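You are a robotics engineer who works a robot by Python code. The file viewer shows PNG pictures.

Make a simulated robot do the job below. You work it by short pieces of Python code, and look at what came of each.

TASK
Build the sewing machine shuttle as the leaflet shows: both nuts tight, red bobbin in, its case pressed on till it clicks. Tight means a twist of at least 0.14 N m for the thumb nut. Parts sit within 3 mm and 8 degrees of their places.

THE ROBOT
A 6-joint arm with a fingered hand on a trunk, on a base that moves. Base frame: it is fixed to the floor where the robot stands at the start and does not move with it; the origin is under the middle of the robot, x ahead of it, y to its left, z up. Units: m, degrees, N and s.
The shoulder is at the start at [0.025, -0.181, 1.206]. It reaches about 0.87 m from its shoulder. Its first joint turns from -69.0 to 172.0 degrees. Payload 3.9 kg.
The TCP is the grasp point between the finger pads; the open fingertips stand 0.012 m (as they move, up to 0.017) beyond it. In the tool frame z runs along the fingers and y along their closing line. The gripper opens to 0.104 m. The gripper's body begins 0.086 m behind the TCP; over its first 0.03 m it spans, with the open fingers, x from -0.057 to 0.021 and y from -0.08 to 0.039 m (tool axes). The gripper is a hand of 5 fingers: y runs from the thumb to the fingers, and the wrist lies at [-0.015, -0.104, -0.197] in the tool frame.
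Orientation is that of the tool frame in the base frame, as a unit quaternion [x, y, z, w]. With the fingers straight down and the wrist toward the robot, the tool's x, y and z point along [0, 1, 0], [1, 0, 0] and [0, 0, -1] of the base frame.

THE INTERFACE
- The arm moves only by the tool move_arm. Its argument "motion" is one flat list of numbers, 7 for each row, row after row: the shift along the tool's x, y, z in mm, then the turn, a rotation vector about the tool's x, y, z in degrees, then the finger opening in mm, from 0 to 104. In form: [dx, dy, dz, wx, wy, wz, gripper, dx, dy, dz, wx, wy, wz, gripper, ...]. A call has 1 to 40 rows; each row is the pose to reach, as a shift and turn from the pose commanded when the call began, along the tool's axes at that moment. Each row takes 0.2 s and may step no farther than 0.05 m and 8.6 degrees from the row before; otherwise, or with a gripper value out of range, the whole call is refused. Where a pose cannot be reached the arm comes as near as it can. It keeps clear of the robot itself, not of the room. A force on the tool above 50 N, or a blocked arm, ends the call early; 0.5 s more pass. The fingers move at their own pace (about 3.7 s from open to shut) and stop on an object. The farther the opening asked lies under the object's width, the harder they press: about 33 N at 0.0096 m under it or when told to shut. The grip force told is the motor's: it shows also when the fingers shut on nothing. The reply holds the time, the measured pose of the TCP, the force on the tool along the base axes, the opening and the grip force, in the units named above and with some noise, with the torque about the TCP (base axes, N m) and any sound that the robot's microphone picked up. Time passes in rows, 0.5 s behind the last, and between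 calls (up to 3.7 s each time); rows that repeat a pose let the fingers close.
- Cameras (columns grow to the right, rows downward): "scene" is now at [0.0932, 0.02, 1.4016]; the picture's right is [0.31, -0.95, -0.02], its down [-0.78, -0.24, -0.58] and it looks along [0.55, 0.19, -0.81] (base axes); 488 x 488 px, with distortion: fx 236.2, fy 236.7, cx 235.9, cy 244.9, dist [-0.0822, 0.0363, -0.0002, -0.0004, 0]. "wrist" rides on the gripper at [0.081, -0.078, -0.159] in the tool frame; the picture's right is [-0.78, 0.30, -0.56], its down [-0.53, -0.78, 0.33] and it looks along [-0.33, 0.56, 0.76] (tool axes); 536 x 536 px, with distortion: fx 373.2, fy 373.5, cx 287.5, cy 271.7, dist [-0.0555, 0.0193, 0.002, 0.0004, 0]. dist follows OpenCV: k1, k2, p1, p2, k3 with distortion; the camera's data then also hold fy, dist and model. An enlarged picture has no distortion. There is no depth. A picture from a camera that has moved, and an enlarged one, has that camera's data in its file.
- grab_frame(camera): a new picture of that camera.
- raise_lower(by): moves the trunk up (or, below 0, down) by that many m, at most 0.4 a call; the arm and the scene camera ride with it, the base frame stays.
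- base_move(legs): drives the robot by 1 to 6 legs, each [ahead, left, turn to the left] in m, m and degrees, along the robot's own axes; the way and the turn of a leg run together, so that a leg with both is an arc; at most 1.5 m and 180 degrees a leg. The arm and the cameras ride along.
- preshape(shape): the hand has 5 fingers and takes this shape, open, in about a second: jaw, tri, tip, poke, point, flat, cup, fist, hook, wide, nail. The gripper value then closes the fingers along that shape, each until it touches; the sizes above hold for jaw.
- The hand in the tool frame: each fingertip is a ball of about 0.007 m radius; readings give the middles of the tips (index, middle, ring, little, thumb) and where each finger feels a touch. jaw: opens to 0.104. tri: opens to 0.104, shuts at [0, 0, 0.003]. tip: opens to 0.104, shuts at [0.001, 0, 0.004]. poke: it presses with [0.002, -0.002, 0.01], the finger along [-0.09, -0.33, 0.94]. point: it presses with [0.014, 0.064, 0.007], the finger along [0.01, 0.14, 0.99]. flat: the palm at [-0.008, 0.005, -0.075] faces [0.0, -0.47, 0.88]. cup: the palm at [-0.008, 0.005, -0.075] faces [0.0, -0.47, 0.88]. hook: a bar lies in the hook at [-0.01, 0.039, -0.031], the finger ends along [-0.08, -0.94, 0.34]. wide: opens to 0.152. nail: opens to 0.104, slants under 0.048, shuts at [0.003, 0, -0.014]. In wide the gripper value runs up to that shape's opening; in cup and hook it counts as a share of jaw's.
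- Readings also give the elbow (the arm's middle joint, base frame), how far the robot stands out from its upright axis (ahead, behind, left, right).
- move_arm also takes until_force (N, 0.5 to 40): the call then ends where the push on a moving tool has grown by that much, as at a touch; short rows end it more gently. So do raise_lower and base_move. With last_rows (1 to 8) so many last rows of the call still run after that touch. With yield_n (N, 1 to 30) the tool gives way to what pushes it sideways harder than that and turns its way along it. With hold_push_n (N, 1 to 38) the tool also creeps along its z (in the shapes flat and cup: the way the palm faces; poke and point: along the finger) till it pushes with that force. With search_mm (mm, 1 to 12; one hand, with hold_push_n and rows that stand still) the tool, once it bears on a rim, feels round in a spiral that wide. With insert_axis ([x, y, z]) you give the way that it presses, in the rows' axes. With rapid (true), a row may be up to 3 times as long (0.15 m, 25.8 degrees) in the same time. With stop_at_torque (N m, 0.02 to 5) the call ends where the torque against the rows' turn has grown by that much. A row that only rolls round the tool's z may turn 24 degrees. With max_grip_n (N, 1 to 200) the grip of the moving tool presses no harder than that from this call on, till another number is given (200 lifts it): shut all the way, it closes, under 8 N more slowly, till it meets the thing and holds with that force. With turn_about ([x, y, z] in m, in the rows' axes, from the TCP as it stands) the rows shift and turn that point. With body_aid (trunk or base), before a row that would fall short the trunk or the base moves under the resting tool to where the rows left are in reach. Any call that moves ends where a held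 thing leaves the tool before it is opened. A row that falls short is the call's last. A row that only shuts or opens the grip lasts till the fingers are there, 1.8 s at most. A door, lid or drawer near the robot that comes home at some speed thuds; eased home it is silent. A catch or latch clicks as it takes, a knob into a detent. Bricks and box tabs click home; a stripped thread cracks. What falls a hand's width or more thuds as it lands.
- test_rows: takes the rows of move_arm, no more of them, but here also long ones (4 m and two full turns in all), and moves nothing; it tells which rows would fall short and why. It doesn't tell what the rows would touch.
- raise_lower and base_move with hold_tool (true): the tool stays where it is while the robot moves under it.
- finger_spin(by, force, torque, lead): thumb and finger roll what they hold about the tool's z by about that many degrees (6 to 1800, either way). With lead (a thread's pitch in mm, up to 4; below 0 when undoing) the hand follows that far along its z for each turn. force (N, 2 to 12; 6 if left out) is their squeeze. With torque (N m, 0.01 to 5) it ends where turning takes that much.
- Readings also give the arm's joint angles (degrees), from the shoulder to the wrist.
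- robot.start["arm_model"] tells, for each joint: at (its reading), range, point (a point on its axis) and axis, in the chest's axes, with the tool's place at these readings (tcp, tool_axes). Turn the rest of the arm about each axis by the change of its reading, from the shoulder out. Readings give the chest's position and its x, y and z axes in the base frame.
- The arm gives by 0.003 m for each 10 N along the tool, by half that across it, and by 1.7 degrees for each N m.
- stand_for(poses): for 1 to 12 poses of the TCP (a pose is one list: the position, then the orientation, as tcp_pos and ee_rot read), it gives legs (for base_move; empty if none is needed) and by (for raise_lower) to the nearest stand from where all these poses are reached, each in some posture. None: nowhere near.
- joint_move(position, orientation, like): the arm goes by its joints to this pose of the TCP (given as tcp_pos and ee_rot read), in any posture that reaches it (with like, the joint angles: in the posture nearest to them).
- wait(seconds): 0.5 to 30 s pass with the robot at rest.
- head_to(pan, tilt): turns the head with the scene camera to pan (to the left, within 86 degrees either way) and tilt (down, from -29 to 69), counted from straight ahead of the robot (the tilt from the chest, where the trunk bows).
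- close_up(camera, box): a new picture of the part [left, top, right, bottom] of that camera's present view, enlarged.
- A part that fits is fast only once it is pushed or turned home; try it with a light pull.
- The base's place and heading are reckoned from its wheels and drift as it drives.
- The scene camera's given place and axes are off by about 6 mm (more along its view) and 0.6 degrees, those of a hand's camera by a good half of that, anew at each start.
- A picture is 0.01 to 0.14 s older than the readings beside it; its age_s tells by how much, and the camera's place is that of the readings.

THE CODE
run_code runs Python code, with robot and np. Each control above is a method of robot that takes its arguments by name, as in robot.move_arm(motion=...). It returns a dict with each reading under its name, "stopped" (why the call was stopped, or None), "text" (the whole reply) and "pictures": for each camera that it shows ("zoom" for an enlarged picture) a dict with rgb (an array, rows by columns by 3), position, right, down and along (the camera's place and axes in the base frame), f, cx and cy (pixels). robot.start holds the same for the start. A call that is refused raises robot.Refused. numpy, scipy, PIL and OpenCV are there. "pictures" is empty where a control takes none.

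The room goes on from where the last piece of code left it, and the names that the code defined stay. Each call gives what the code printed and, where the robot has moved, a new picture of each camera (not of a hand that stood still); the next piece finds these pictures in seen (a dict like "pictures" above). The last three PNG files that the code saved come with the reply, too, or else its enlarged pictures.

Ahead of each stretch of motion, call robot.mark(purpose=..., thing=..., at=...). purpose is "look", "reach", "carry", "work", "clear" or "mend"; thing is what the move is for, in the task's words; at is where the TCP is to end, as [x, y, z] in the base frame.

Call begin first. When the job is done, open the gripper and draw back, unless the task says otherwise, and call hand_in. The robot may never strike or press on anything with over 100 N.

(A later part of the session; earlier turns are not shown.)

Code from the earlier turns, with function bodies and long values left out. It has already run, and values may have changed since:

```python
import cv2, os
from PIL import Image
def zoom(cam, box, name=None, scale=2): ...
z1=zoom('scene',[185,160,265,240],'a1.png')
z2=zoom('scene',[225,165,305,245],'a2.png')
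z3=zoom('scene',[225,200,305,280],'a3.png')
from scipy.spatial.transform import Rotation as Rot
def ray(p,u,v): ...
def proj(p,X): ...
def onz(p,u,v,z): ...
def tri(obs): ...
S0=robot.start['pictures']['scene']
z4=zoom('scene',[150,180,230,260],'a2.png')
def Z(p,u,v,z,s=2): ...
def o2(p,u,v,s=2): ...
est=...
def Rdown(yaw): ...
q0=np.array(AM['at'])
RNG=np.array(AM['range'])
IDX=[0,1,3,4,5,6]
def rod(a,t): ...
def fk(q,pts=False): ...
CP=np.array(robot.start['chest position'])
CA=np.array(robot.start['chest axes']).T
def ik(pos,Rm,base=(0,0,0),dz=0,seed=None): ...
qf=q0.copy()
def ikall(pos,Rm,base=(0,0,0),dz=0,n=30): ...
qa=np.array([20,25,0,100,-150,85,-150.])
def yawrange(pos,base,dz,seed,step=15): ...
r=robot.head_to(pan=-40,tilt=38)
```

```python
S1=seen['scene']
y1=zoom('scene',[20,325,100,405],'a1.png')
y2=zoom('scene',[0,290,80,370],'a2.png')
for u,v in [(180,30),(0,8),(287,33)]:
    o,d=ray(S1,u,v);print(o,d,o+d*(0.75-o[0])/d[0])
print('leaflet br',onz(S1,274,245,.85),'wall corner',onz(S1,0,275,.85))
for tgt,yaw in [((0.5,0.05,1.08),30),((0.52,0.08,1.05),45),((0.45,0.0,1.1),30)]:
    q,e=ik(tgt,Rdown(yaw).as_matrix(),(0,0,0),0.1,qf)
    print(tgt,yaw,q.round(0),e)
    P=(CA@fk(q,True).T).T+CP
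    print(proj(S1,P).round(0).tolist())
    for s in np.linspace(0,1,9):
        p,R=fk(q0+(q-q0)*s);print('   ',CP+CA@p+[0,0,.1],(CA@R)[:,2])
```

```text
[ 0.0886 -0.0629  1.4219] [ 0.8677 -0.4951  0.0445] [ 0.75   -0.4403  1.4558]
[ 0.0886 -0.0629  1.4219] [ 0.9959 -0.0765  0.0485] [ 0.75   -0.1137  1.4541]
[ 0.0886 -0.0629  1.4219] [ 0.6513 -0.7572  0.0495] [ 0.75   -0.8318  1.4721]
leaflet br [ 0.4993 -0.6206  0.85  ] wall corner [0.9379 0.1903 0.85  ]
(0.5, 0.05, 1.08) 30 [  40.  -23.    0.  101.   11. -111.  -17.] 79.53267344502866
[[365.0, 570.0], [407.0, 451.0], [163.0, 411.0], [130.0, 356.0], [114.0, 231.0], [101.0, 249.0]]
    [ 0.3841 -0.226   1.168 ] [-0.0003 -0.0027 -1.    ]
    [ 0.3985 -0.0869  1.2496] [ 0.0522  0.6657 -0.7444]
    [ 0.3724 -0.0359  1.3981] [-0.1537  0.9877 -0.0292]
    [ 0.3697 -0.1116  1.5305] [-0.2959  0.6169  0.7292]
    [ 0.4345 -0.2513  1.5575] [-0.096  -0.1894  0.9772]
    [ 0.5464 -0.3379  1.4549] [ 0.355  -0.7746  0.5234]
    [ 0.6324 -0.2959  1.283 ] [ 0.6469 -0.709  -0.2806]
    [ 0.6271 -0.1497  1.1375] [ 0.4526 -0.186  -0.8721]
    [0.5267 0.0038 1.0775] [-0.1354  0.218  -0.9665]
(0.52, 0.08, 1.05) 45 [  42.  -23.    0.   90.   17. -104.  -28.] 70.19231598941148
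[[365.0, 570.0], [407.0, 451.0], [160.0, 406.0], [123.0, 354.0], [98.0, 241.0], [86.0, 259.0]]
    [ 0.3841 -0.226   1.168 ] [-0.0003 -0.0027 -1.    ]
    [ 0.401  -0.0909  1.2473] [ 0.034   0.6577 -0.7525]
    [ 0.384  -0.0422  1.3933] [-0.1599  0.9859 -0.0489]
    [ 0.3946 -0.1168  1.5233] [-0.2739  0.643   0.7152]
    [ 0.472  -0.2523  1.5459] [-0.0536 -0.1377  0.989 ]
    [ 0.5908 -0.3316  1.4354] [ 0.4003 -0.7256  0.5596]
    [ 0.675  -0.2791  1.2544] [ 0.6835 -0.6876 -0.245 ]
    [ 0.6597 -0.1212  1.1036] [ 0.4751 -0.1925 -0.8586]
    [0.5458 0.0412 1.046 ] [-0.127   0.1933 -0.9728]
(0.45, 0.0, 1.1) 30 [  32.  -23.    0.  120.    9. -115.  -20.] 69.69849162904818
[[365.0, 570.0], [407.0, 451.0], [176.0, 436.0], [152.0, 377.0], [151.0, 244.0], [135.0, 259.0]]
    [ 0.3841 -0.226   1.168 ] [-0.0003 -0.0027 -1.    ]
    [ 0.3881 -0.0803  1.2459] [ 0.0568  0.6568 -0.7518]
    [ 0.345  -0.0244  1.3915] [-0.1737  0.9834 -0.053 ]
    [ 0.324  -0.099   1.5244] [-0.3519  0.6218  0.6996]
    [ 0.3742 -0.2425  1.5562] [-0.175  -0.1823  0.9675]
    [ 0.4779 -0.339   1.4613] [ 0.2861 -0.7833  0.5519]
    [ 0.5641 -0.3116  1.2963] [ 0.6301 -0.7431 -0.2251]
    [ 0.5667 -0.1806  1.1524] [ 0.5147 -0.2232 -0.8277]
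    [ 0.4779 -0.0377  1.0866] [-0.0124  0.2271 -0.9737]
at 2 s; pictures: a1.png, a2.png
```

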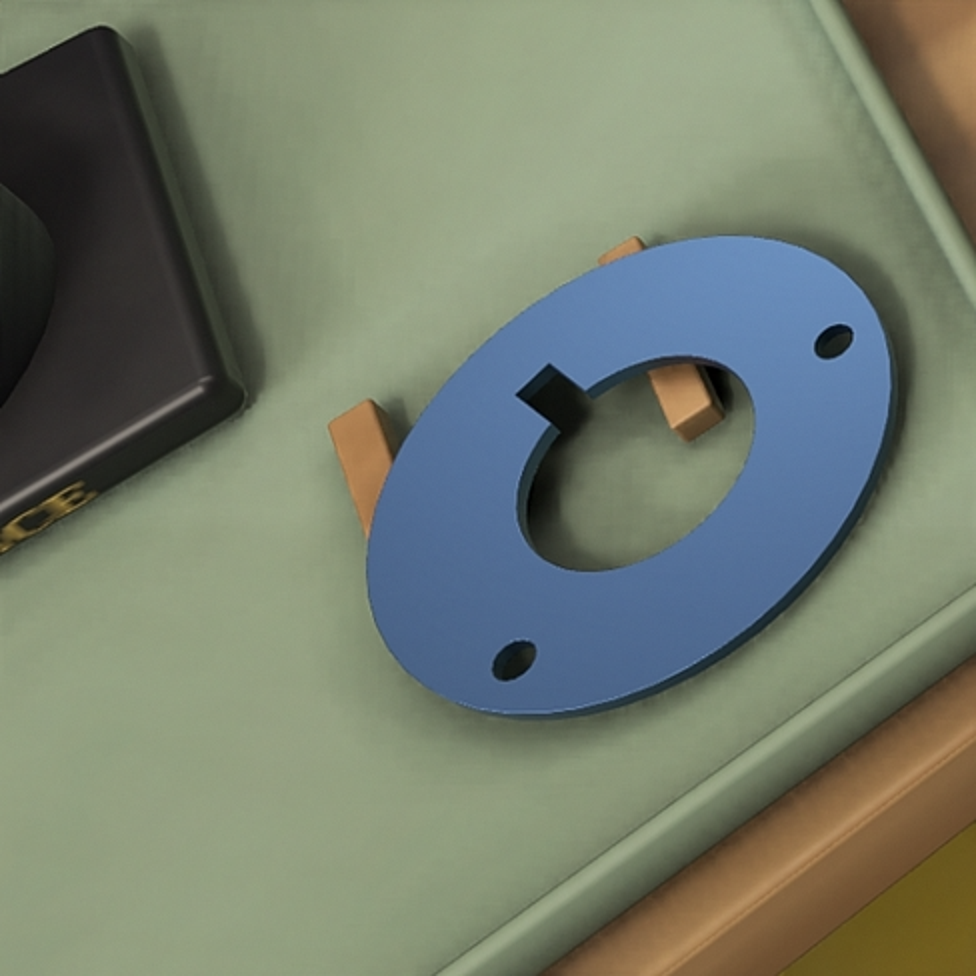

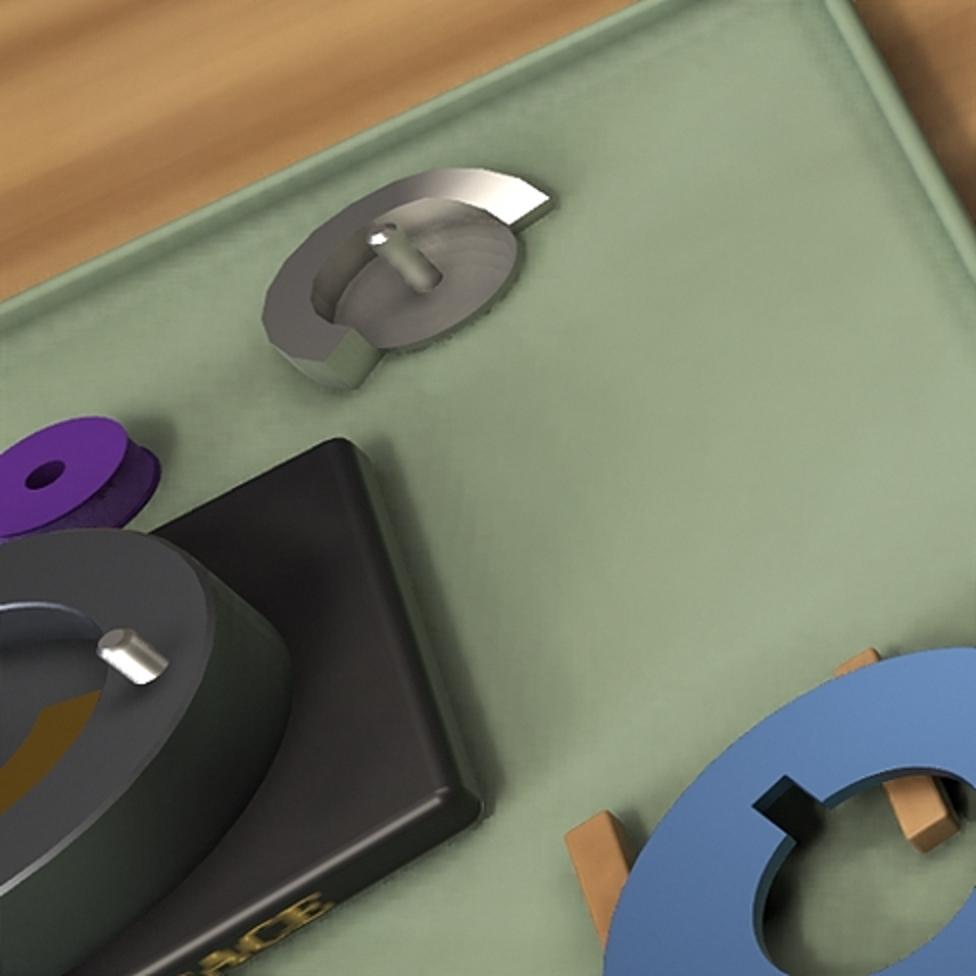

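```python
STAND=(0.075,0.47,7);DZ=0.1
def world(q,base,dz):
    Rb=Rot.from_euler('z',base[2],degrees=True).as_matrix()
    cp=np.array([base[0],base[1],dz])+Rb@CP;ca=Rb@CA
    p,R=fk(q);P=fk(q,True)
    p=cp+ca@p;R=ca@R;P=cp+P@ca.T
    H=p+np.array([[0,0.07,0.01],[0,-0.07,0.01],[-0.05,0.06,0],[0.1,-0.09,-0.17],[0,-0.03,-0.1]])@R.T
    return p,R,np.vstack([H,P[2],P[4],(P[2]+P[4])/2])
LF=np.array([[0.469+0.139*a+0.035*b,-0.21-0.42*b,0.845+0.25*a] for a in np.linspace(0,1,6) for b in np.linspace(0,1,9)])
qh,e=ik((0.68,0.125,1.0),Rdown(15).as_matrix(),STAND,DZ,qf);print(qh,e)
def segcost(qa_,qb_,base,verbose=False):
    pa=world(qa_,base,DZ)[0];pb=world(qb_,base,DZ)[0];c=0;L=0;pp=pa
    for s in np.linspace(0,1,9)[1:]:
        p,R,H=world(qa_+(qb_-qa_)*s,base,DZ)
        t=np.clip((p-pa)@(pb-pa)/((pb-pa)@(pb-pa)),0,1);dev=np.linalg.norm(p-pa-t*(pb-pa))
        dl=np.linalg.norm(H[:,None]-LF[None],axis=2).min()
        rad=np.hypot(H[:5,0]-base[0],H[:5,1]-base[1]).min()
        c+=max(0,dev-.15)+max(0,min(pa[2],pb[2])-.03-p[2])+max(0,.1-dl)+max(0,.97-H[:5,2].min())+max(0,.27-rad)+max(0,.27-np.hypot(H[5:,0]-base[0],H[5:,1]-base[1]).min())
        L+=np.linalg.norm(p-pp);pp=p
        if verbose: print('  ',p,R[:,2],round(dev,3),round(dl,3),round(rad,3),H[:5,2].min().round(3))
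    return 30*c+L
cam=S1['position']+[0,0,DZ];LD=(LF-cam)/np.linalg.norm(LF-cam,axis=1)[:,None]
def occl(q):
    p,R,H=world(q,(0,0,0),DZ)
    d=np.linalg.norm(np.cross((H-cam)[:,None],LD[None]),axis=2)
    return np.maximum(0,0.06-d.min(0)).sum()
def cost(x):
    q=np.zeros(7);q[IDX]=x
    return segcost(q0,q,(0,0,0))+segcost(q,qh,STAND)+3*occl(q)
from scipy.optimize import minimize
best=[]
rng=np.random.default_rng(1)
lo=np.array([-40,-10,40,-125,-40,-147]);hi=np.array([50,80,135,40,40,0])
c=[(cost(x),x) for x in rng.uniform(lo,hi,(800,6))];c.sort(key=lambda a:a[0])
for c0,x in c[:3]:
    r=minimize(cost,x,method='Powell',bounds=list(zip(lo,hi)),options=dict(maxfev=800,xtol=.5));best.append((r.fun,r.x));print(c0,r.fun,r.x)
best.sort(key=lambda a:a[0]);qm=np.zeros(7);qm[IDX]=best[0][1]
segcost(q0,qm,(0,0,0),True);print();segcost(qm,qh,STAND,True);print(occl(qm),world(qm,(0,0,0),DZ))
```

```text
[ 30.4797  35.0216   0.      91.2732  39.7629 -81.4955  -6.3769] 3.1157618826176816e-13
1.2647116735280814 1.0321594647013184 [ 34.9574  51.1292  64.5371 -60.307   39.7843  -0.697 ]
1.287962575770635 1.0450048831797192 [-38.0829  54.0717 124.718  -65.6122  31.9984  -0.2046]
1.336691483708329 1.9584573374129282 [ 40.5779  69.1787  82.0583 -23.8618  29.5583  -0.2821]
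   [ 0.4114 -0.2004  1.1799] [-0.0221  0.3704 -0.9286] 0.039 0.146 0.381 1.156
   [ 0.4428 -0.1854  1.2035] [ 0.0135  0.7006 -0.7134] 0.078 0.13 0.411 1.154
   [ 0.4801 -0.1879  1.235 ] [ 0.1296  0.912  -0.3891] 0.111 0.122 0.456 1.165
   [ 0.5225 -0.2131  1.2673] [ 0.3224  0.9461 -0.03  ] 0.134 0.124 0.522 1.189
   [ 0.5663 -0.2622  1.2919] [0.5556 0.7859 0.2715] 0.138 0.136 0.596 1.223
   [ 0.6054 -0.3326  1.3016] [0.7695 0.4677 0.4347] 0.117 0.151 0.649 1.245
   [ 0.6335 -0.4178  1.2926] [0.9046 0.0749 0.4195] 0.07 0.162 0.698 1.213
   [ 0.6453 -0.5096  1.2646] [ 0.9267 -0.2887  0.2403] 0.0 0.164 0.742 1.152

   [0.7804 0.0135 1.3001] [ 0.8843 -0.3765  0.2759] 0.046 0.206 0.73 1.154
   [ 0.7788 -0.0227  1.3055] [ 0.8083 -0.5613  0.1777] 0.077 0.234 0.716 1.154
   [ 0.7766 -0.0527  1.2797] [ 0.7354 -0.6769 -0.0305] 0.097 0.227 0.699 1.153
   [ 0.7741 -0.0644  1.2284] [ 0.6587 -0.6891 -0.3019] 0.113 0.188 0.679 1.152
   [ 0.7682 -0.0499  1.1625] [ 0.5607 -0.5916 -0.5793] 0.12 0.178 0.654 1.119
   [ 0.7534 -0.0084  1.095 ] [ 0.4223 -0.409  -0.8089] 0.103 0.211 0.626 1.058
   [0.7249 0.0539 1.0381] [ 0.2333 -0.1914 -0.9533] 0.061 0.266 0.595 1.014
   [0.68  0.125 1.   ] [-0.  0. -1.] 0.0 0.312 0.562 0.99
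0.0 (array([ 0.6453, -0.5096,  1.2646]), array([[ 0.1467,  0.3458,  0.9267],
       [-0.3109,  0.9055, -0.2887],
       [-0.9391, -0.2457,  0.2403]]), array([[ 0.6788, -0.4491,  1.2498],
       [ 0.6304, -0.5759,  1.2842],
       [ 0.6588, -0.4397,  1.2968],
       [ 0.4713, -0.5731,  1.1519],
       [ 0.5423, -0.5079,  1.2479],
       [ 0.1593, -0.4386,  1.1458],
       [ 0.4242, -0.5425,  1.257 ],
       [ 0.2917, -0.4906,  1.2014]]))
at 2 s; pictures: none, as the robot has not moved
```

```python
qm=np.zeros(7);qm[IDX]=best[1][1]
segcost(q0,qm,(0,0,0),True);print();segcost(qm,qh,STAND,True);print(occl(qm),world(qm,(0,0,0),DZ))
print('bookcase floor',onz(S1,256,318,0),onz(S1,325,377,0))
```

```text
[ 0.3699 -0.1817  1.1312] [-0.0971  0.3177 -0.9432] 0.026 0.159 0.34 1.108
   [ 0.3505 -0.1413  1.1079] [-0.1698  0.6214 -0.7648] 0.053 0.172 0.31 1.059
   [ 0.3328 -0.1099  1.0966] [-0.1582  0.8566 -0.4911] 0.077 0.198 0.293 1.029
   [ 0.3222 -0.0913  1.0914] [-0.0233  0.9807 -0.1939] 0.092 0.224 0.3 1.017
   [ 0.3196 -0.0871  1.0839] [0.2261 0.9736 0.0309] 0.093 0.248 0.284 1.014
   [ 0.3212 -0.0968  1.0666] [0.5257 0.8445 0.1019] 0.076 0.244 0.27 1.004
   [ 0.3199 -0.1179  1.0357] [ 0.7755  0.6312 -0.0103] 0.044 0.217 0.277 0.991
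   [ 0.3079 -0.1469  0.9922] [ 0.8812  0.3897 -0.2675] 0.0 0.187 0.297 0.97

   [0.5026 0.3067 1.0344] [ 0.9675  0.2008 -0.1536] 0.047 0.414 0.399 0.977
   [0.5817 0.2307 1.0667] [ 0.9843 -0.1172 -0.132 ] 0.072 0.371 0.439 0.989
   [0.6339 0.1504 1.0798] [ 0.8965 -0.3853 -0.2185] 0.081 0.296 0.471 1.004
   [0.6638 0.0838 1.071 ] [ 0.7412 -0.5423 -0.3955] 0.084 0.245 0.498 1.024
   [0.6786 0.0455 1.0459] [ 0.5567 -0.5573 -0.6159] 0.092 0.225 0.521 1.017
   [0.6848 0.0424 1.0167] [ 0.3685 -0.4385 -0.8197] 0.084 0.239 0.539 0.99
   [0.6856 0.0724 0.9977] [ 0.1844 -0.2302 -0.9555] 0.053 0.275 0.553 0.979
   [0.68  0.125 1.   ] [-0.  0. -1.] 0.0 0.312 0.562 0.99
0.05962510590104445 (array([ 0.3079, -0.1469,  0.9922]), array([[-0.1186, -0.4576,  0.8812],
       [-0.3657,  0.8452,  0.3897],
       [-0.9232, -0.276 , -0.2675]]), array([[ 0.2847, -0.0839,  0.9702],
       [ 0.3488, -0.2022,  1.0089],
       [ 0.2864, -0.0779,  1.0218],
       [ 0.1875, -0.3258,  0.9702],
       [ 0.2336, -0.2113,  1.0272],
       [-0.081 , -0.4489,  1.1414],
       [ 0.1837, -0.3066,  1.0878],
       [ 0.0514, -0.3777,  1.1146]]))
bookcase floor [ 0.6543 -0.7824  0.    ] [ 0.1147 -0.8233  0.    ]
at 2 s; pictures: none, as the robot has not moved
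```

```python
last=None
def show(r,full=False):
    global last
    if 'tcp_pos' in r: last=r
    if full: print(r['text']);return
    skip=('elbow','trunk travel','robot x','stands out','chest','head pan','shape')
    print('\n'.join(l for l in r['text'].split('\n') if not l.startswith(skip)))
    print('stopped:',r['stopped'])
def L(x): return [float(a) for a in x]
def fkw(q):
    cp=np.array(last['chest position']);ca=np.array(last['chest axes']).T
    p,R=fk(q);return cp+ca@p,Rot.from_matrix(ca@R)
def ikw(pos,R,seed=None):
    cp=np.array(last['chest position']);ca=np.array(last['chest axes']).T
    return ik(CP+CA@ca.T@(np.array(pos)-cp),CA@ca.T@R.as_matrix(),seed=np.array(last['joint angles']) if seed is None else seed)
robot.mark(purpose='look',thing='leaflet',at=[0.308,-0.147,0.992])
r=robot.raise_lower(by=0.1);show(r,True)
p,R=fkw(qm);print(p)
if abs(p[2]-0.992)<0.03:
    r=robot.joint_move(position=L(p),orientation=L(R.as_quat()),like=L(qm));show(r,True)
```

```text
t: 3.4
tcp_pos: [0.3851, -0.2301, 1.1641]
ee_rot: [0.707, 0.707, 0.0, -0.001]
wrist_force: [-0.8, -0.5, 0.5]
torque: [0.04, 0.0, 0.01]
grip_width: 0.1038
gripper_force: 0.1
shape: jaw
fingertips: [[0.0065, 0.0582, 0.0028], [-0.0109, 0.0592, 0.0036], [-0.0277, 0.0584, 0.0003], [-0.0431, 0.0566, -0.0186], [0.0006, -0.0593, 0.0013]]
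joint angles: [36.1, 45.4, 0.0, 130.1, -127.8, 116.0, -149.5]
elbow: [0.1726, -0.4171, 1.1389]
trunk travel left (down, up): [-0.412, 0.045]
robot x, y, heading: [-0.0035, 0.0016, 0.1]
stands out: [0.461, 0.284, 0.284, 0.5]
chest position: [-0.0278, -0.0037, 1.3091]
chest axes: [[1.0, 0.0, -0.007], [0.0, 1.0, 0.0033], [0.007, -0.0033, 1.0]]
head pan, tilt: [-40.0, 37.9]
[ 0.3098 -0.1472  1.0101]
t: 7.5
tcp_pos: [0.3076, -0.1478, 1.0082]
ee_rot: [-0.275, 0.73, 0.033, 0.625]
wrist_force: [-0.3, -0.3, 0.8]
torque: [0.02, 0.04, 0.0]
grip_width: 0.1038
gripper_force: 0.0
shape: jaw
fingertips: [[0.0065, 0.0582, 0.0028], [-0.0109, 0.0592, 0.0036], [-0.0277, 0.0584, 0.0003], [-0.0431, 0.0566, -0.0186], [0.0006, -0.0593, 0.0013]]
joint angles: [-38.0, 53.7, 0.0, 125.0, -66.2, 32.1, 0.1]
elbow: [-0.0902, -0.4443, 1.1351]
trunk travel left (down, up): [-0.412, 0.045]
robot x, y, heading: [-0.0035, 0.0016, 0.1]
stands out: [0.346, 0.284, 0.284, 0.532]
chest position: [-0.0298, -0.0042, 1.3077]
chest axes: [[1.0, 0.0, -0.0056], [0.0, 1.0, 0.0033], [0.0056, -0.0033, 1.0]]
head pan, tilt: [-40.0, 37.9]
at 7 s; pictures: scene, wrist
```

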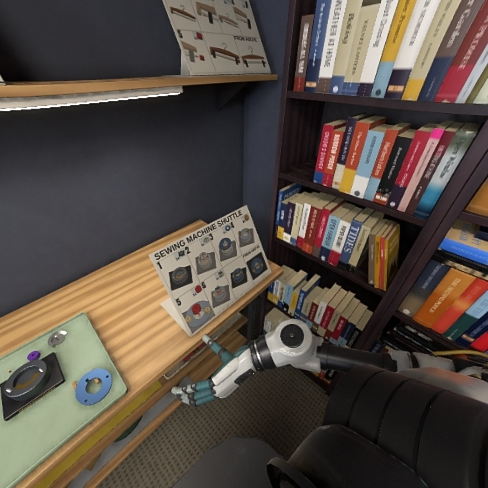

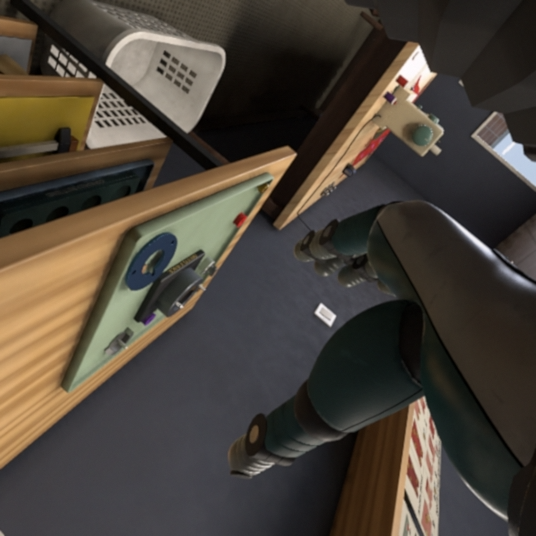

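```python
S2=seen['scene'];W2=seen['wrist']
cs=[(149,256),(246.5,205.5),(272,272),(192,336)]
ds=[ray(S2,*c)[1] for c in cs]
Wd,Hd=1700,1150
acc=np.zeros((Hd,Wd,3));wt=np.zeros((Hd,Wd,1))
for bx in [(145,225),(160,260),(185,200),(195,235),(170,230),(195,215),(185,255)]:
    p=zoom('scene',[bx[0],bx[1],bx[0]+80,bx[1]+80])
    src=np.float32([proj(p,p['position']+d) for d in ds])
    Hm=cv2.getPerspectiveTransform(src,np.float32([[0,0],[Wd,0],[Wd,Hd],[0,Hd]]))
    m=np.zeros((488,488),np.float32);m[4:-4,4:-4]=1
    m=cv2.warpPerspective(m,Hm,(Wd,Hd))[...,None]
    acc+=m*cv2.warpPerspective(p['rgb'],Hm,(Wd,Hd),flags=cv2.INTER_CUBIC);wt+=m
lf=np.clip(acc/np.maximum(wt,1e-3)*1.5,0,255).astype(np.uint8)
Image.fromarray(lf).save('a1.png')
Image.fromarray(lf[150:660,400:1300]).resize((1800,1020),Image.BICUBIC).save('a2.png')
Image.fromarray(lf[620:1150,800:1700]).resize((1800,1060),Image.BICUBIC).save('a3.png')
```

```text
at 7 s; pictures: a1.png, a2.png, a3.png
```

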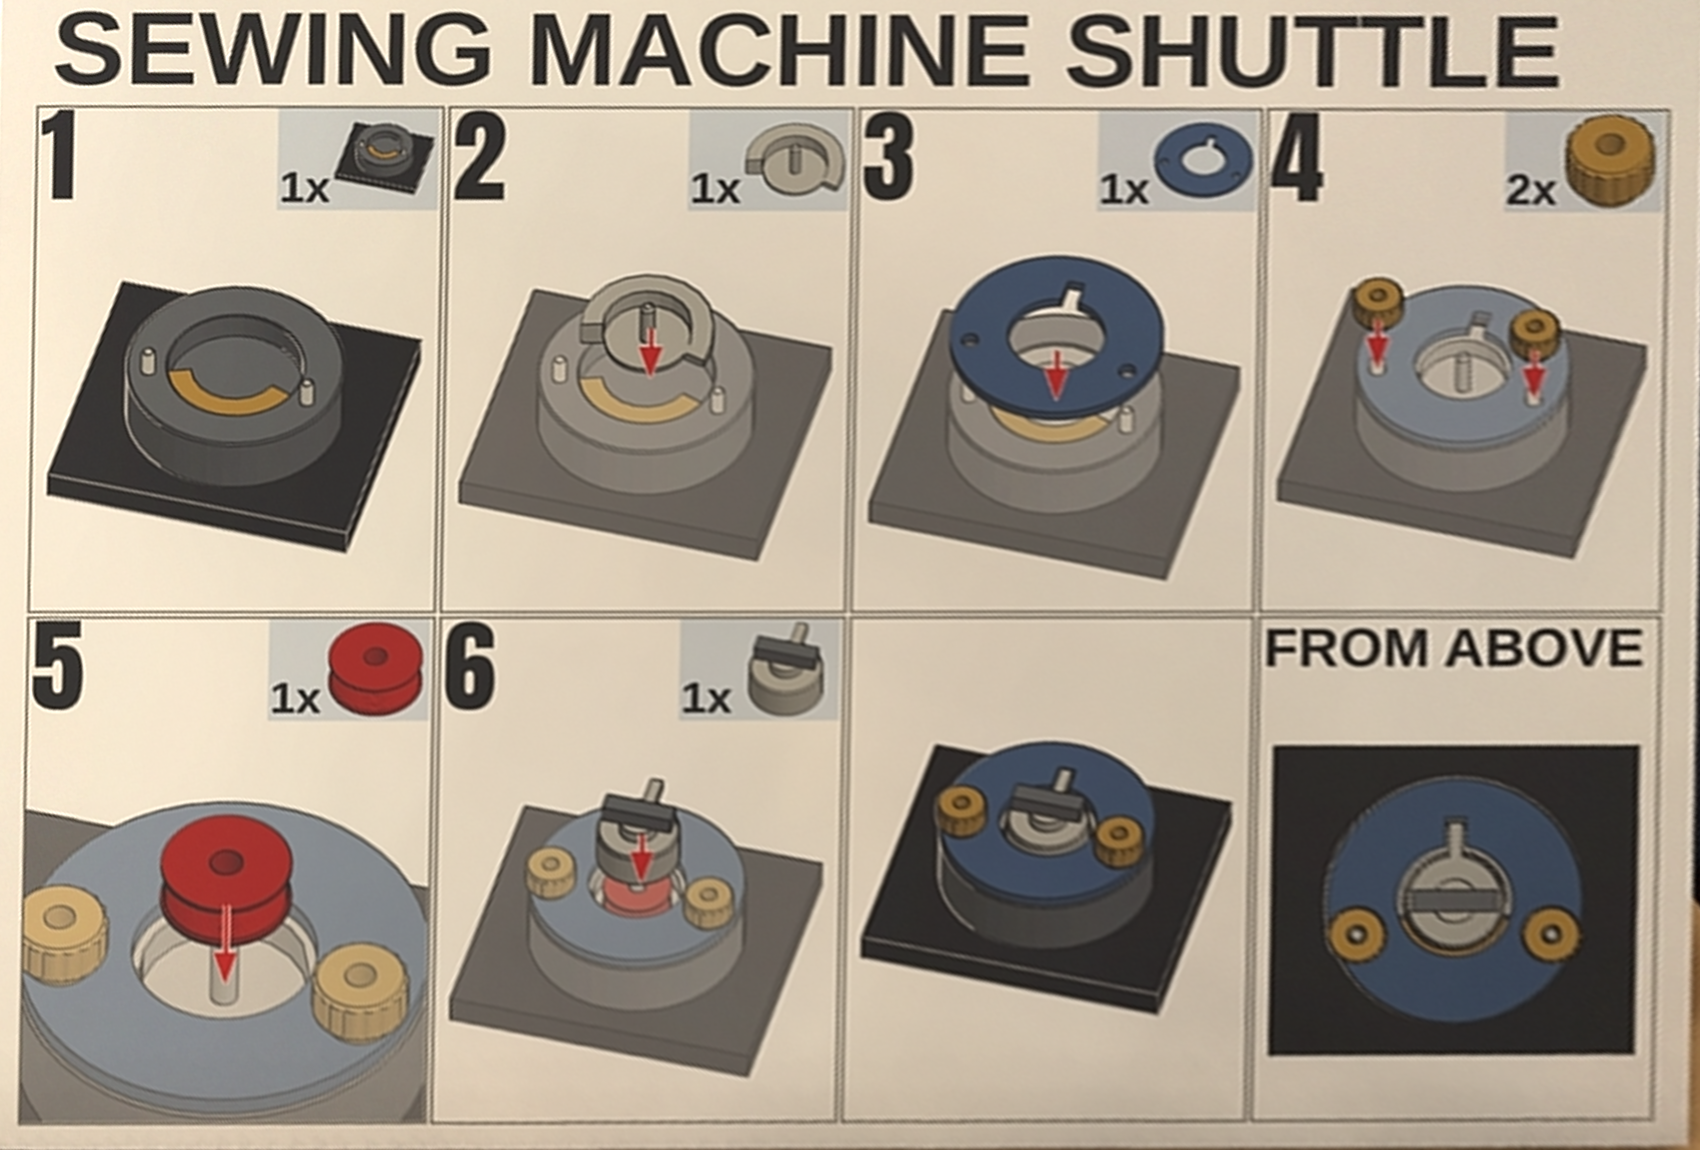

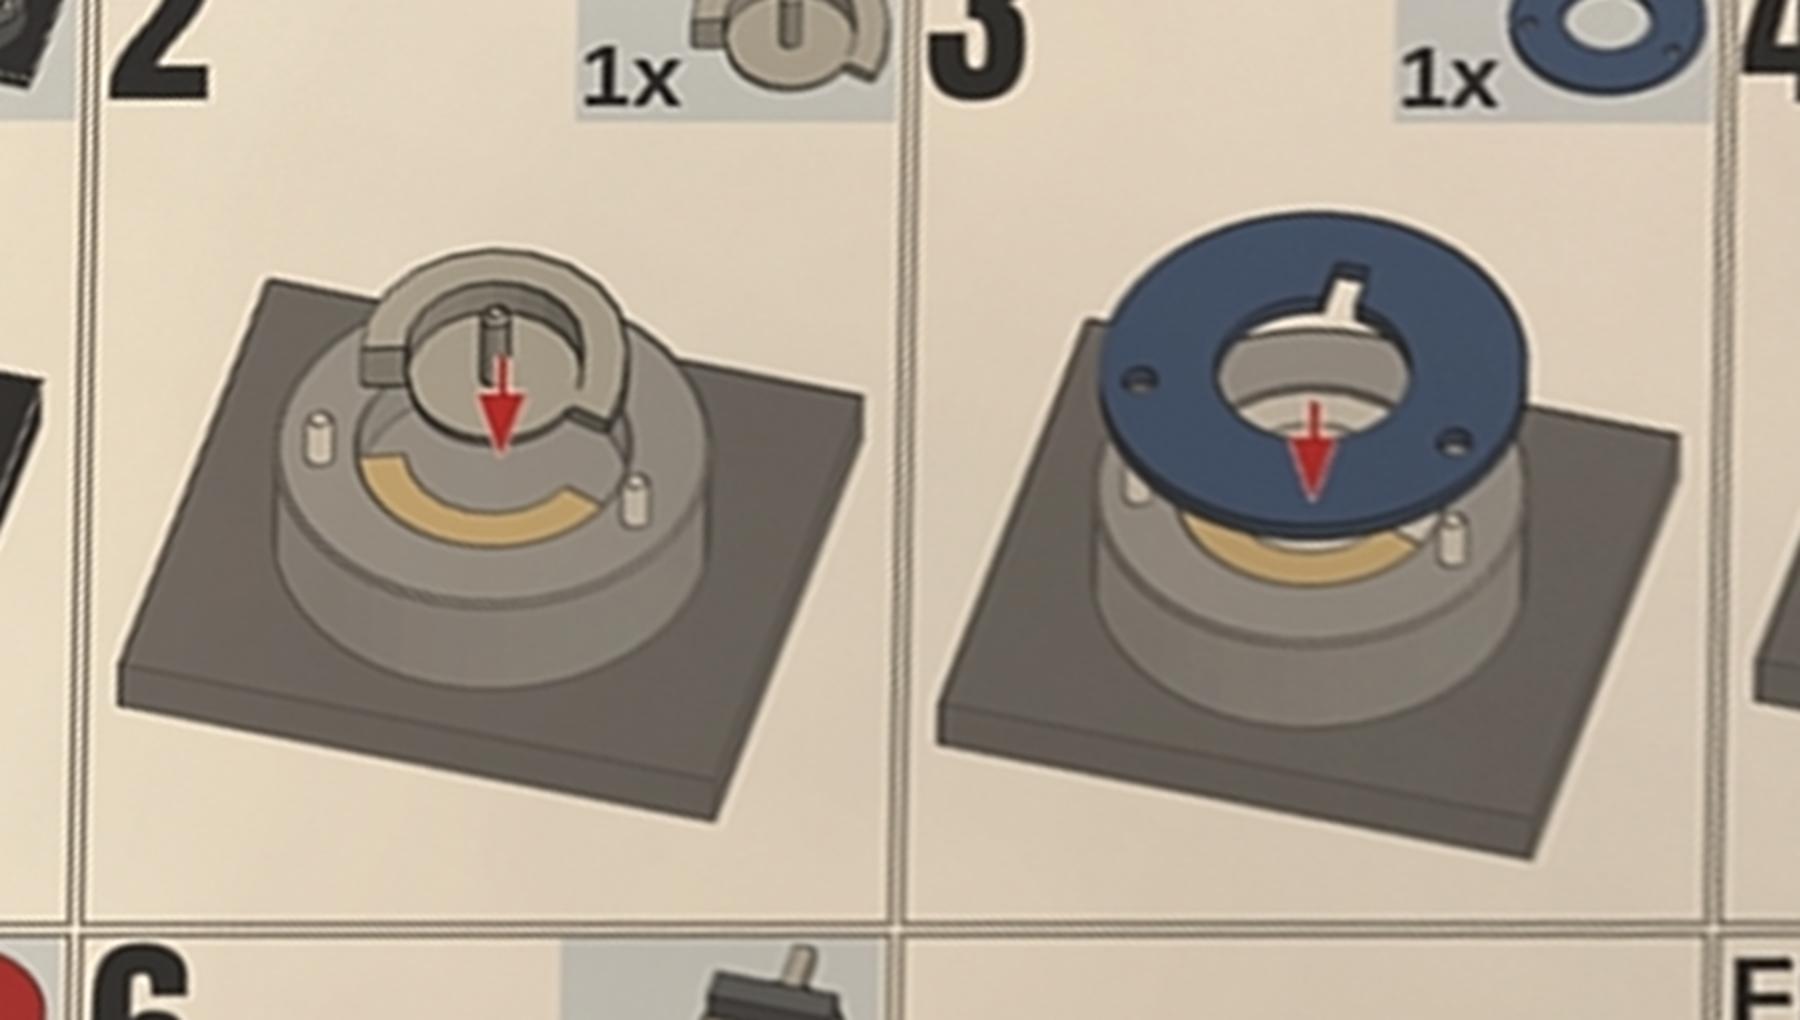

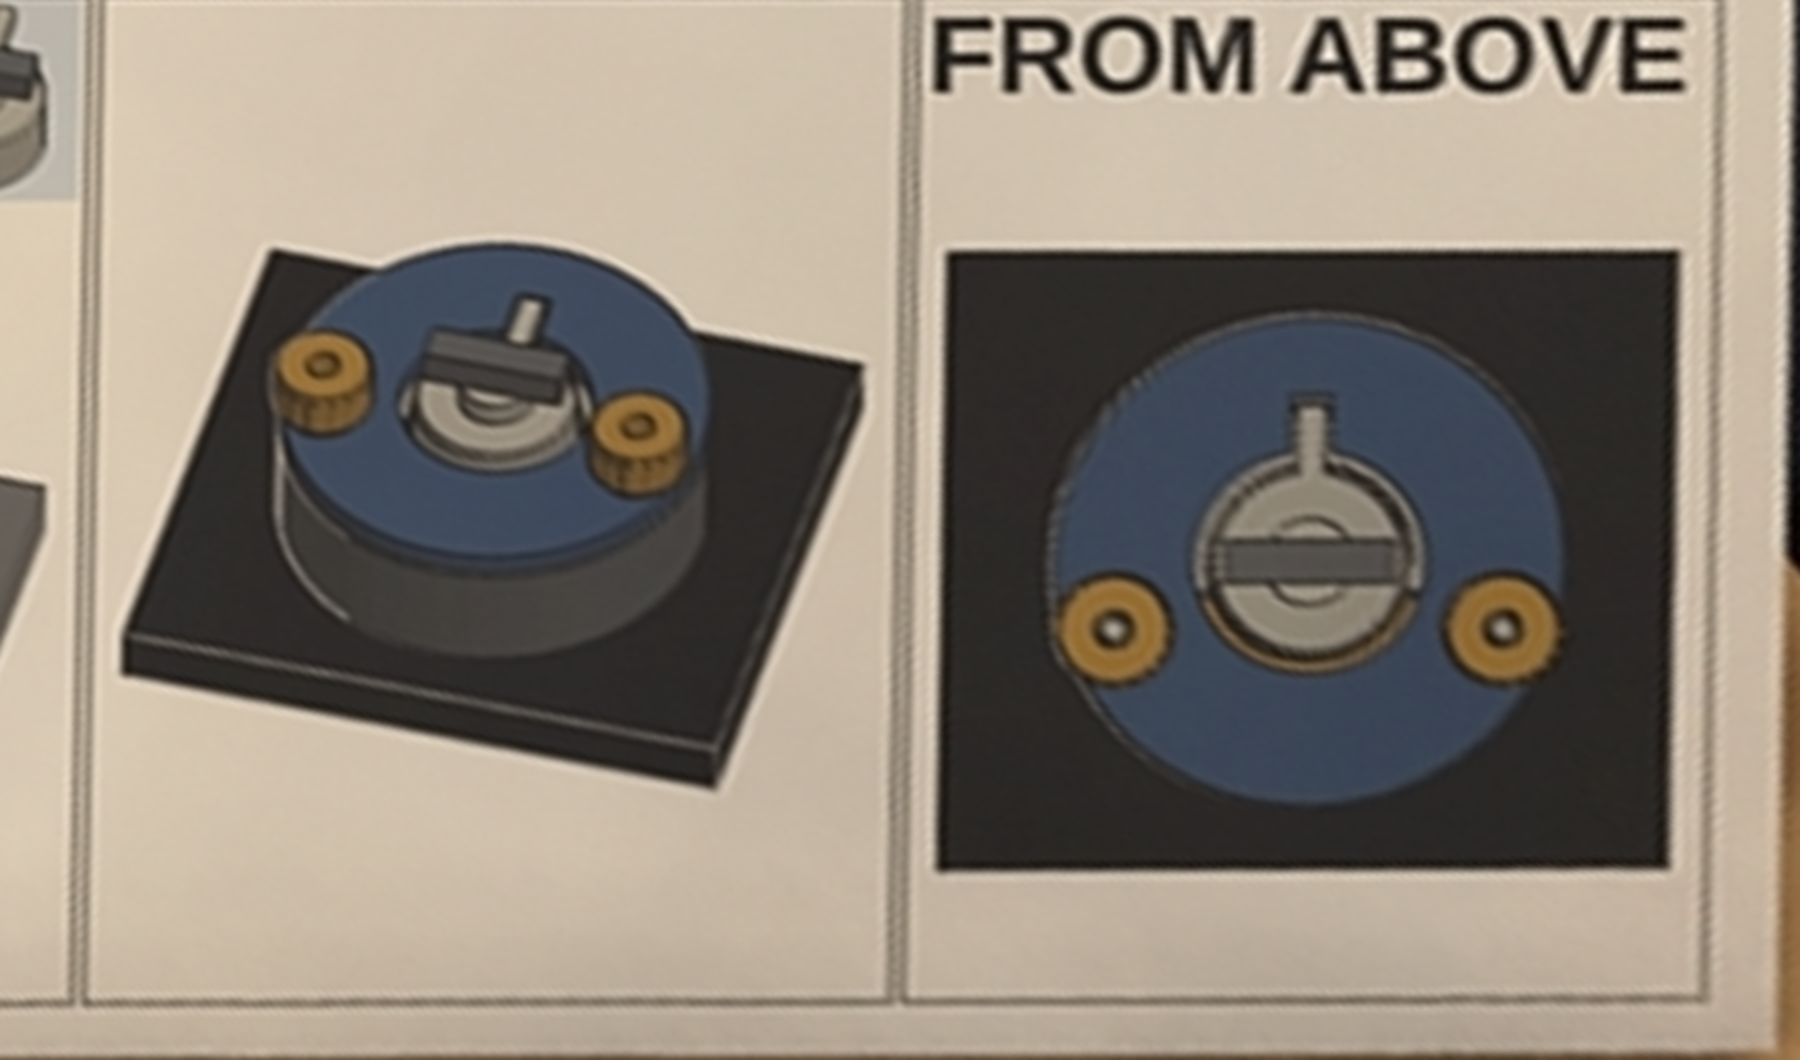

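```python
v1=zoom('wrist',[120,228,210,318],'a1.png')
v2=zoom('wrist',[85,280,175,370],'a2.png')
v3=zoom('wrist',[200,160,290,250],'a3.png')
v4=zoom('wrist',[160,230,250,320],'b4.png')
u1=zoom('scene',[0,320,80,400],'b1.png')
u2=zoom('scene',[52,345,132,425],'b2.png')
u3=zoom('scene',[0,345,80,425],'b3.png')
for n in ['a1','a2','a3']: Image.open(n+'.png').save(n+'.png')
print(os.getcwd())
```

```text
/workdir/runs/start0
at 7 s; pictures: a1.png, a2.png, a3.png
```

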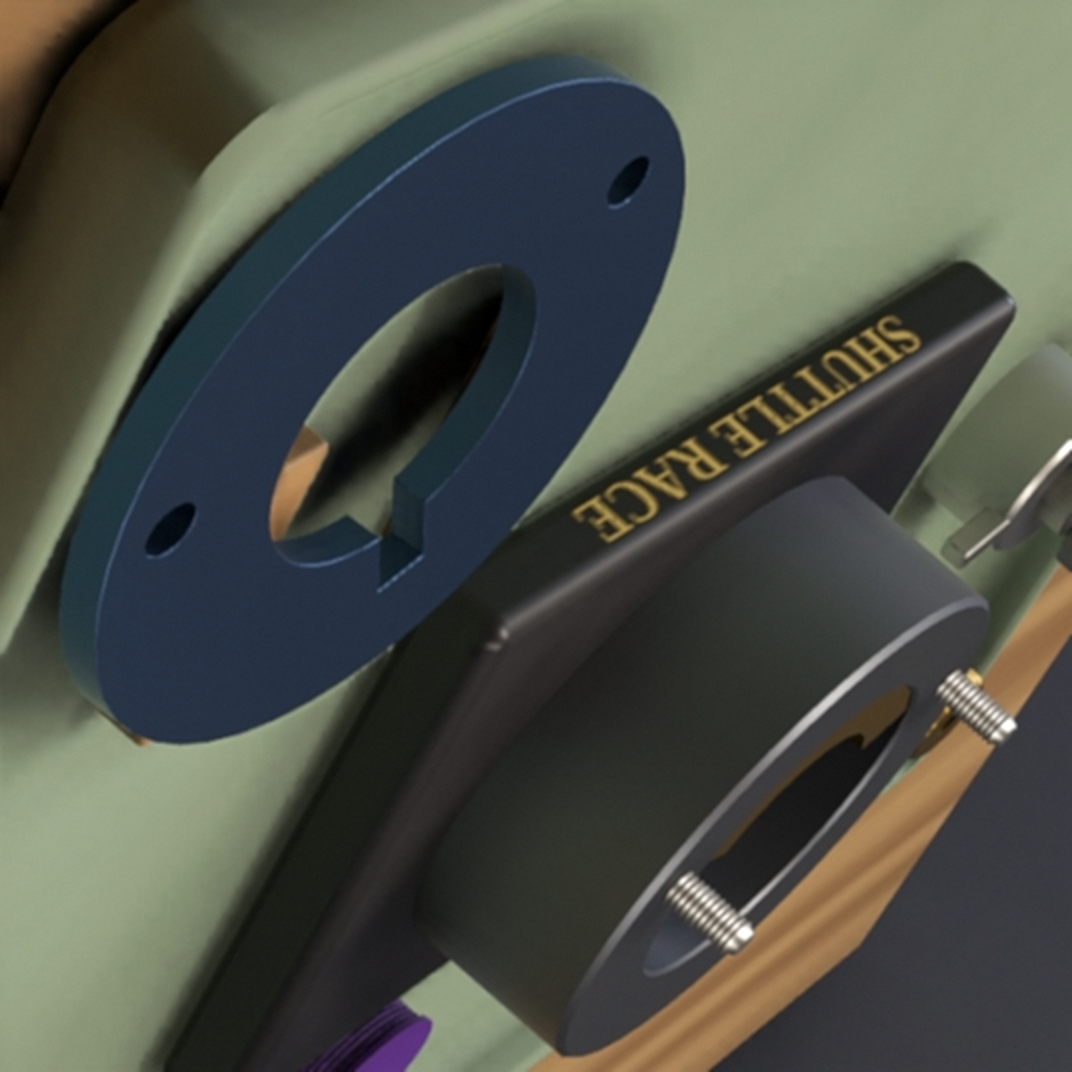

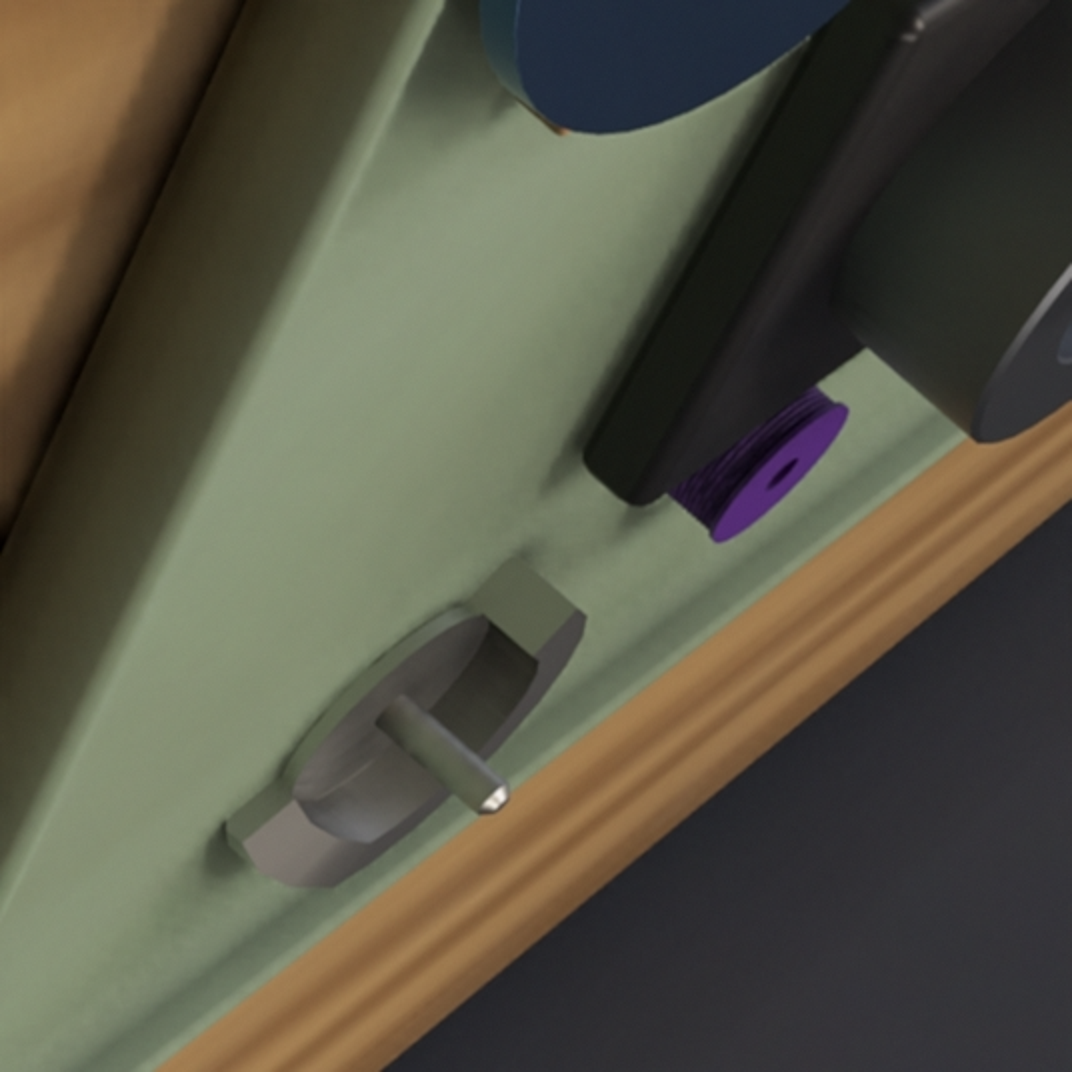

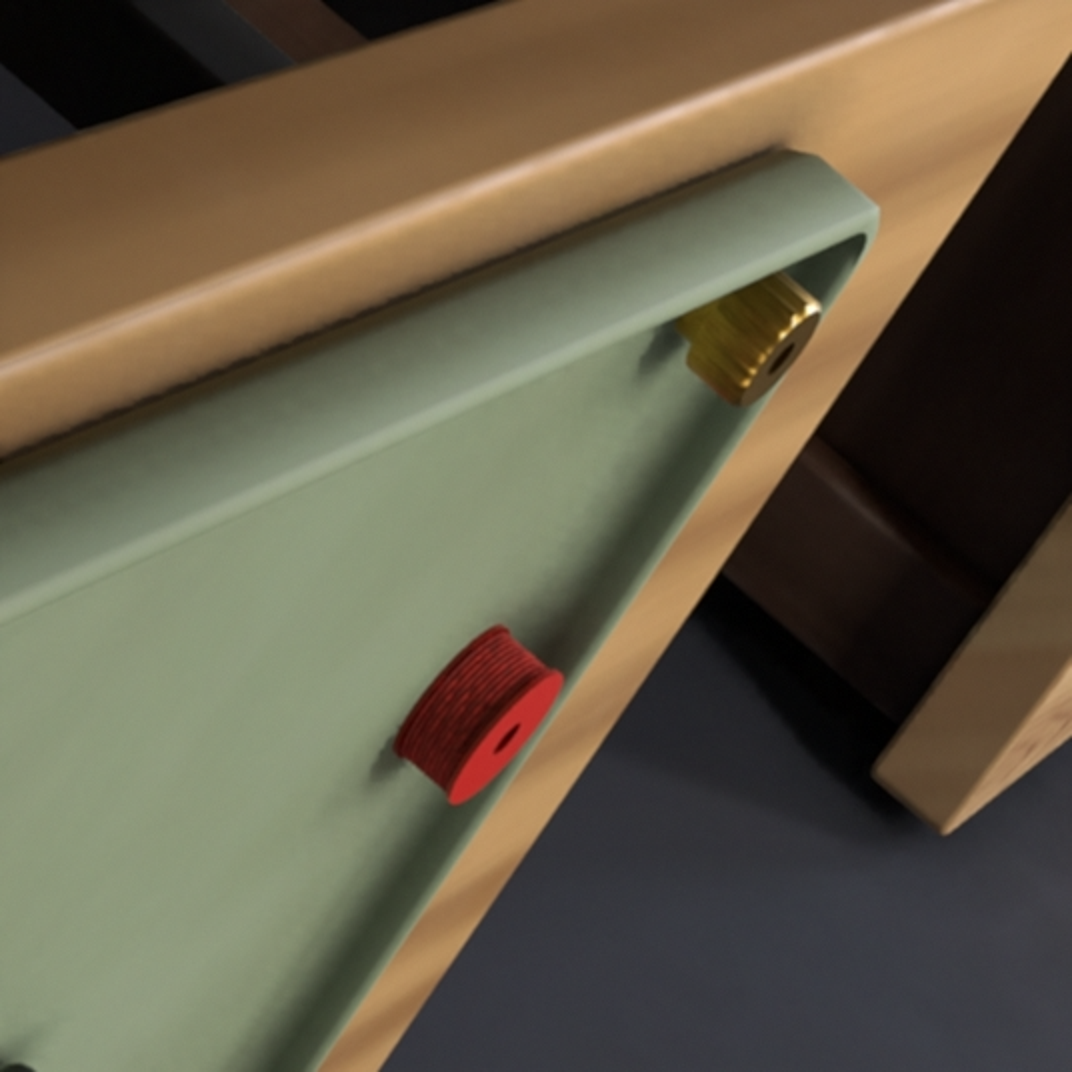

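```python
F={
'holeL':[o2(z3,386,567),o2(v1,628,183)],
'holeR':[o2(z3,672,540),o2(v1,170,530)],
'notchL':[o2(z3,487,400),o2(v1,424,553)],
'notchR':[o2(z3,517,398),o2(v1,378,591)],
'sLtop':[o2(z1,505,441),o2(v1,1008,732)],
'sRtop':[o2(z1,765,478),o2(v1,744,939)],
'sLbot':[o2(z1,508,480),o2(v1,950,683)],
'sRbot':[o2(z1,762,515),o2(v1,680,886)],
'pintop':[o2(z2,520,257),o2(v2,499,801)],
'pinbot':[o2(z2,517,314),o2(v2,390,708)],
'hookRout':[o2(z2,611,310),o2(v2,243,841)],
'hookLouttop':[o2(z2,440,325),o2(v2,579,611)],
'hookLintop':[o2(z2,466,312),o2(v2,537,657)],
'hookLoutbot':[o2(z2,441,357),o2(v2,515,557)],
'nut1':[o2(z4,256,716),o2(v3,781,359)],
'red':[o2(z4,380,466),o2(v3,508,739)],
'purple':[o2(z2,275,283),o2(v2,782,474)],
'c1':[o2(z4,143,776),o2(v3,874,215)],
}
G={}
for k,o in F.items():
    X,e=tri(o);G[k]=X;print(k,X,e)
n=np.cross(G['holeR']-G['holeL'],(G['notchL']+G['notchR'])/2-G['holeL']);n/=np.linalg.norm(n);print(n,np.degrees(np.arccos(n[2])))
print(np.linalg.norm(G['holeR']-G['holeL']),np.linalg.norm(G['sLtop']-G['sRtop']))
print('basket',tri([(S0,80,272),(W2,224,55)]),'leg',tri([(S0,165,258),(W2,222,165)]),'corner',tri([(S0,121,246),(W2,297,154)]))
```

```text
holeL [0.4819 0.0936 0.84  ] [0.31, 0.31]
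holeR [0.5074 0.0302 0.8419] [1.02, 1.02]
notchL [0.5324 0.0821 0.8467] [1.01, 1.01]
notchR [0.535  0.0752 0.847 ] [0.95, 0.95]
sLtop [0.6109 0.2307 0.885 ] [1.16, 1.16]
sRtop [0.6158 0.1617 0.8856] [1.67, 1.67]
sLbot [0.6097 0.2297 0.8732] [0.53, 0.53]
sRbot [0.6155 0.1617 0.8736] [0.98, 0.98]
pintop [0.7293 0.1213 0.8559] [1.62, 1.62]
pinbot [0.7287 0.1203 0.8353] [1.78, 1.78]
hookRout [0.7368 0.0942 0.8367] [1.63, 1.63]
hookLouttop [0.7078 0.1382 0.8451] [1.14, 1.14]
hookLintop [0.7144 0.1325 0.8454] [1.41, 1.41]
hookLoutbot [0.7075 0.1373 0.8331] [1.49, 1.49]
nut1 [0.4322 0.3468 0.8443] [0.65, 0.65]
red [0.518  0.3547 0.842 ] [0.34, 0.34]
purple [0.7125 0.1886 0.8443] [1.08, 1.08]
c1 [0.4112 0.3687 0.8382] [0.91, 0.91]
[-0.1381 -0.0256  0.9901] 8.074619884686406
0.06831119499164977 0.06913768178863784
basket (array([0.4098, 1.0834, 0.2635]), [4.98, 4.98]) leg (array([0.4472, 0.3942, 0.7262]), [22.94, 22.94]) corner (array([0.3763, 0.497 , 0.8215]), [2.01, 2.01])
at 7 s; pictures: none, as the robot has not moved
```

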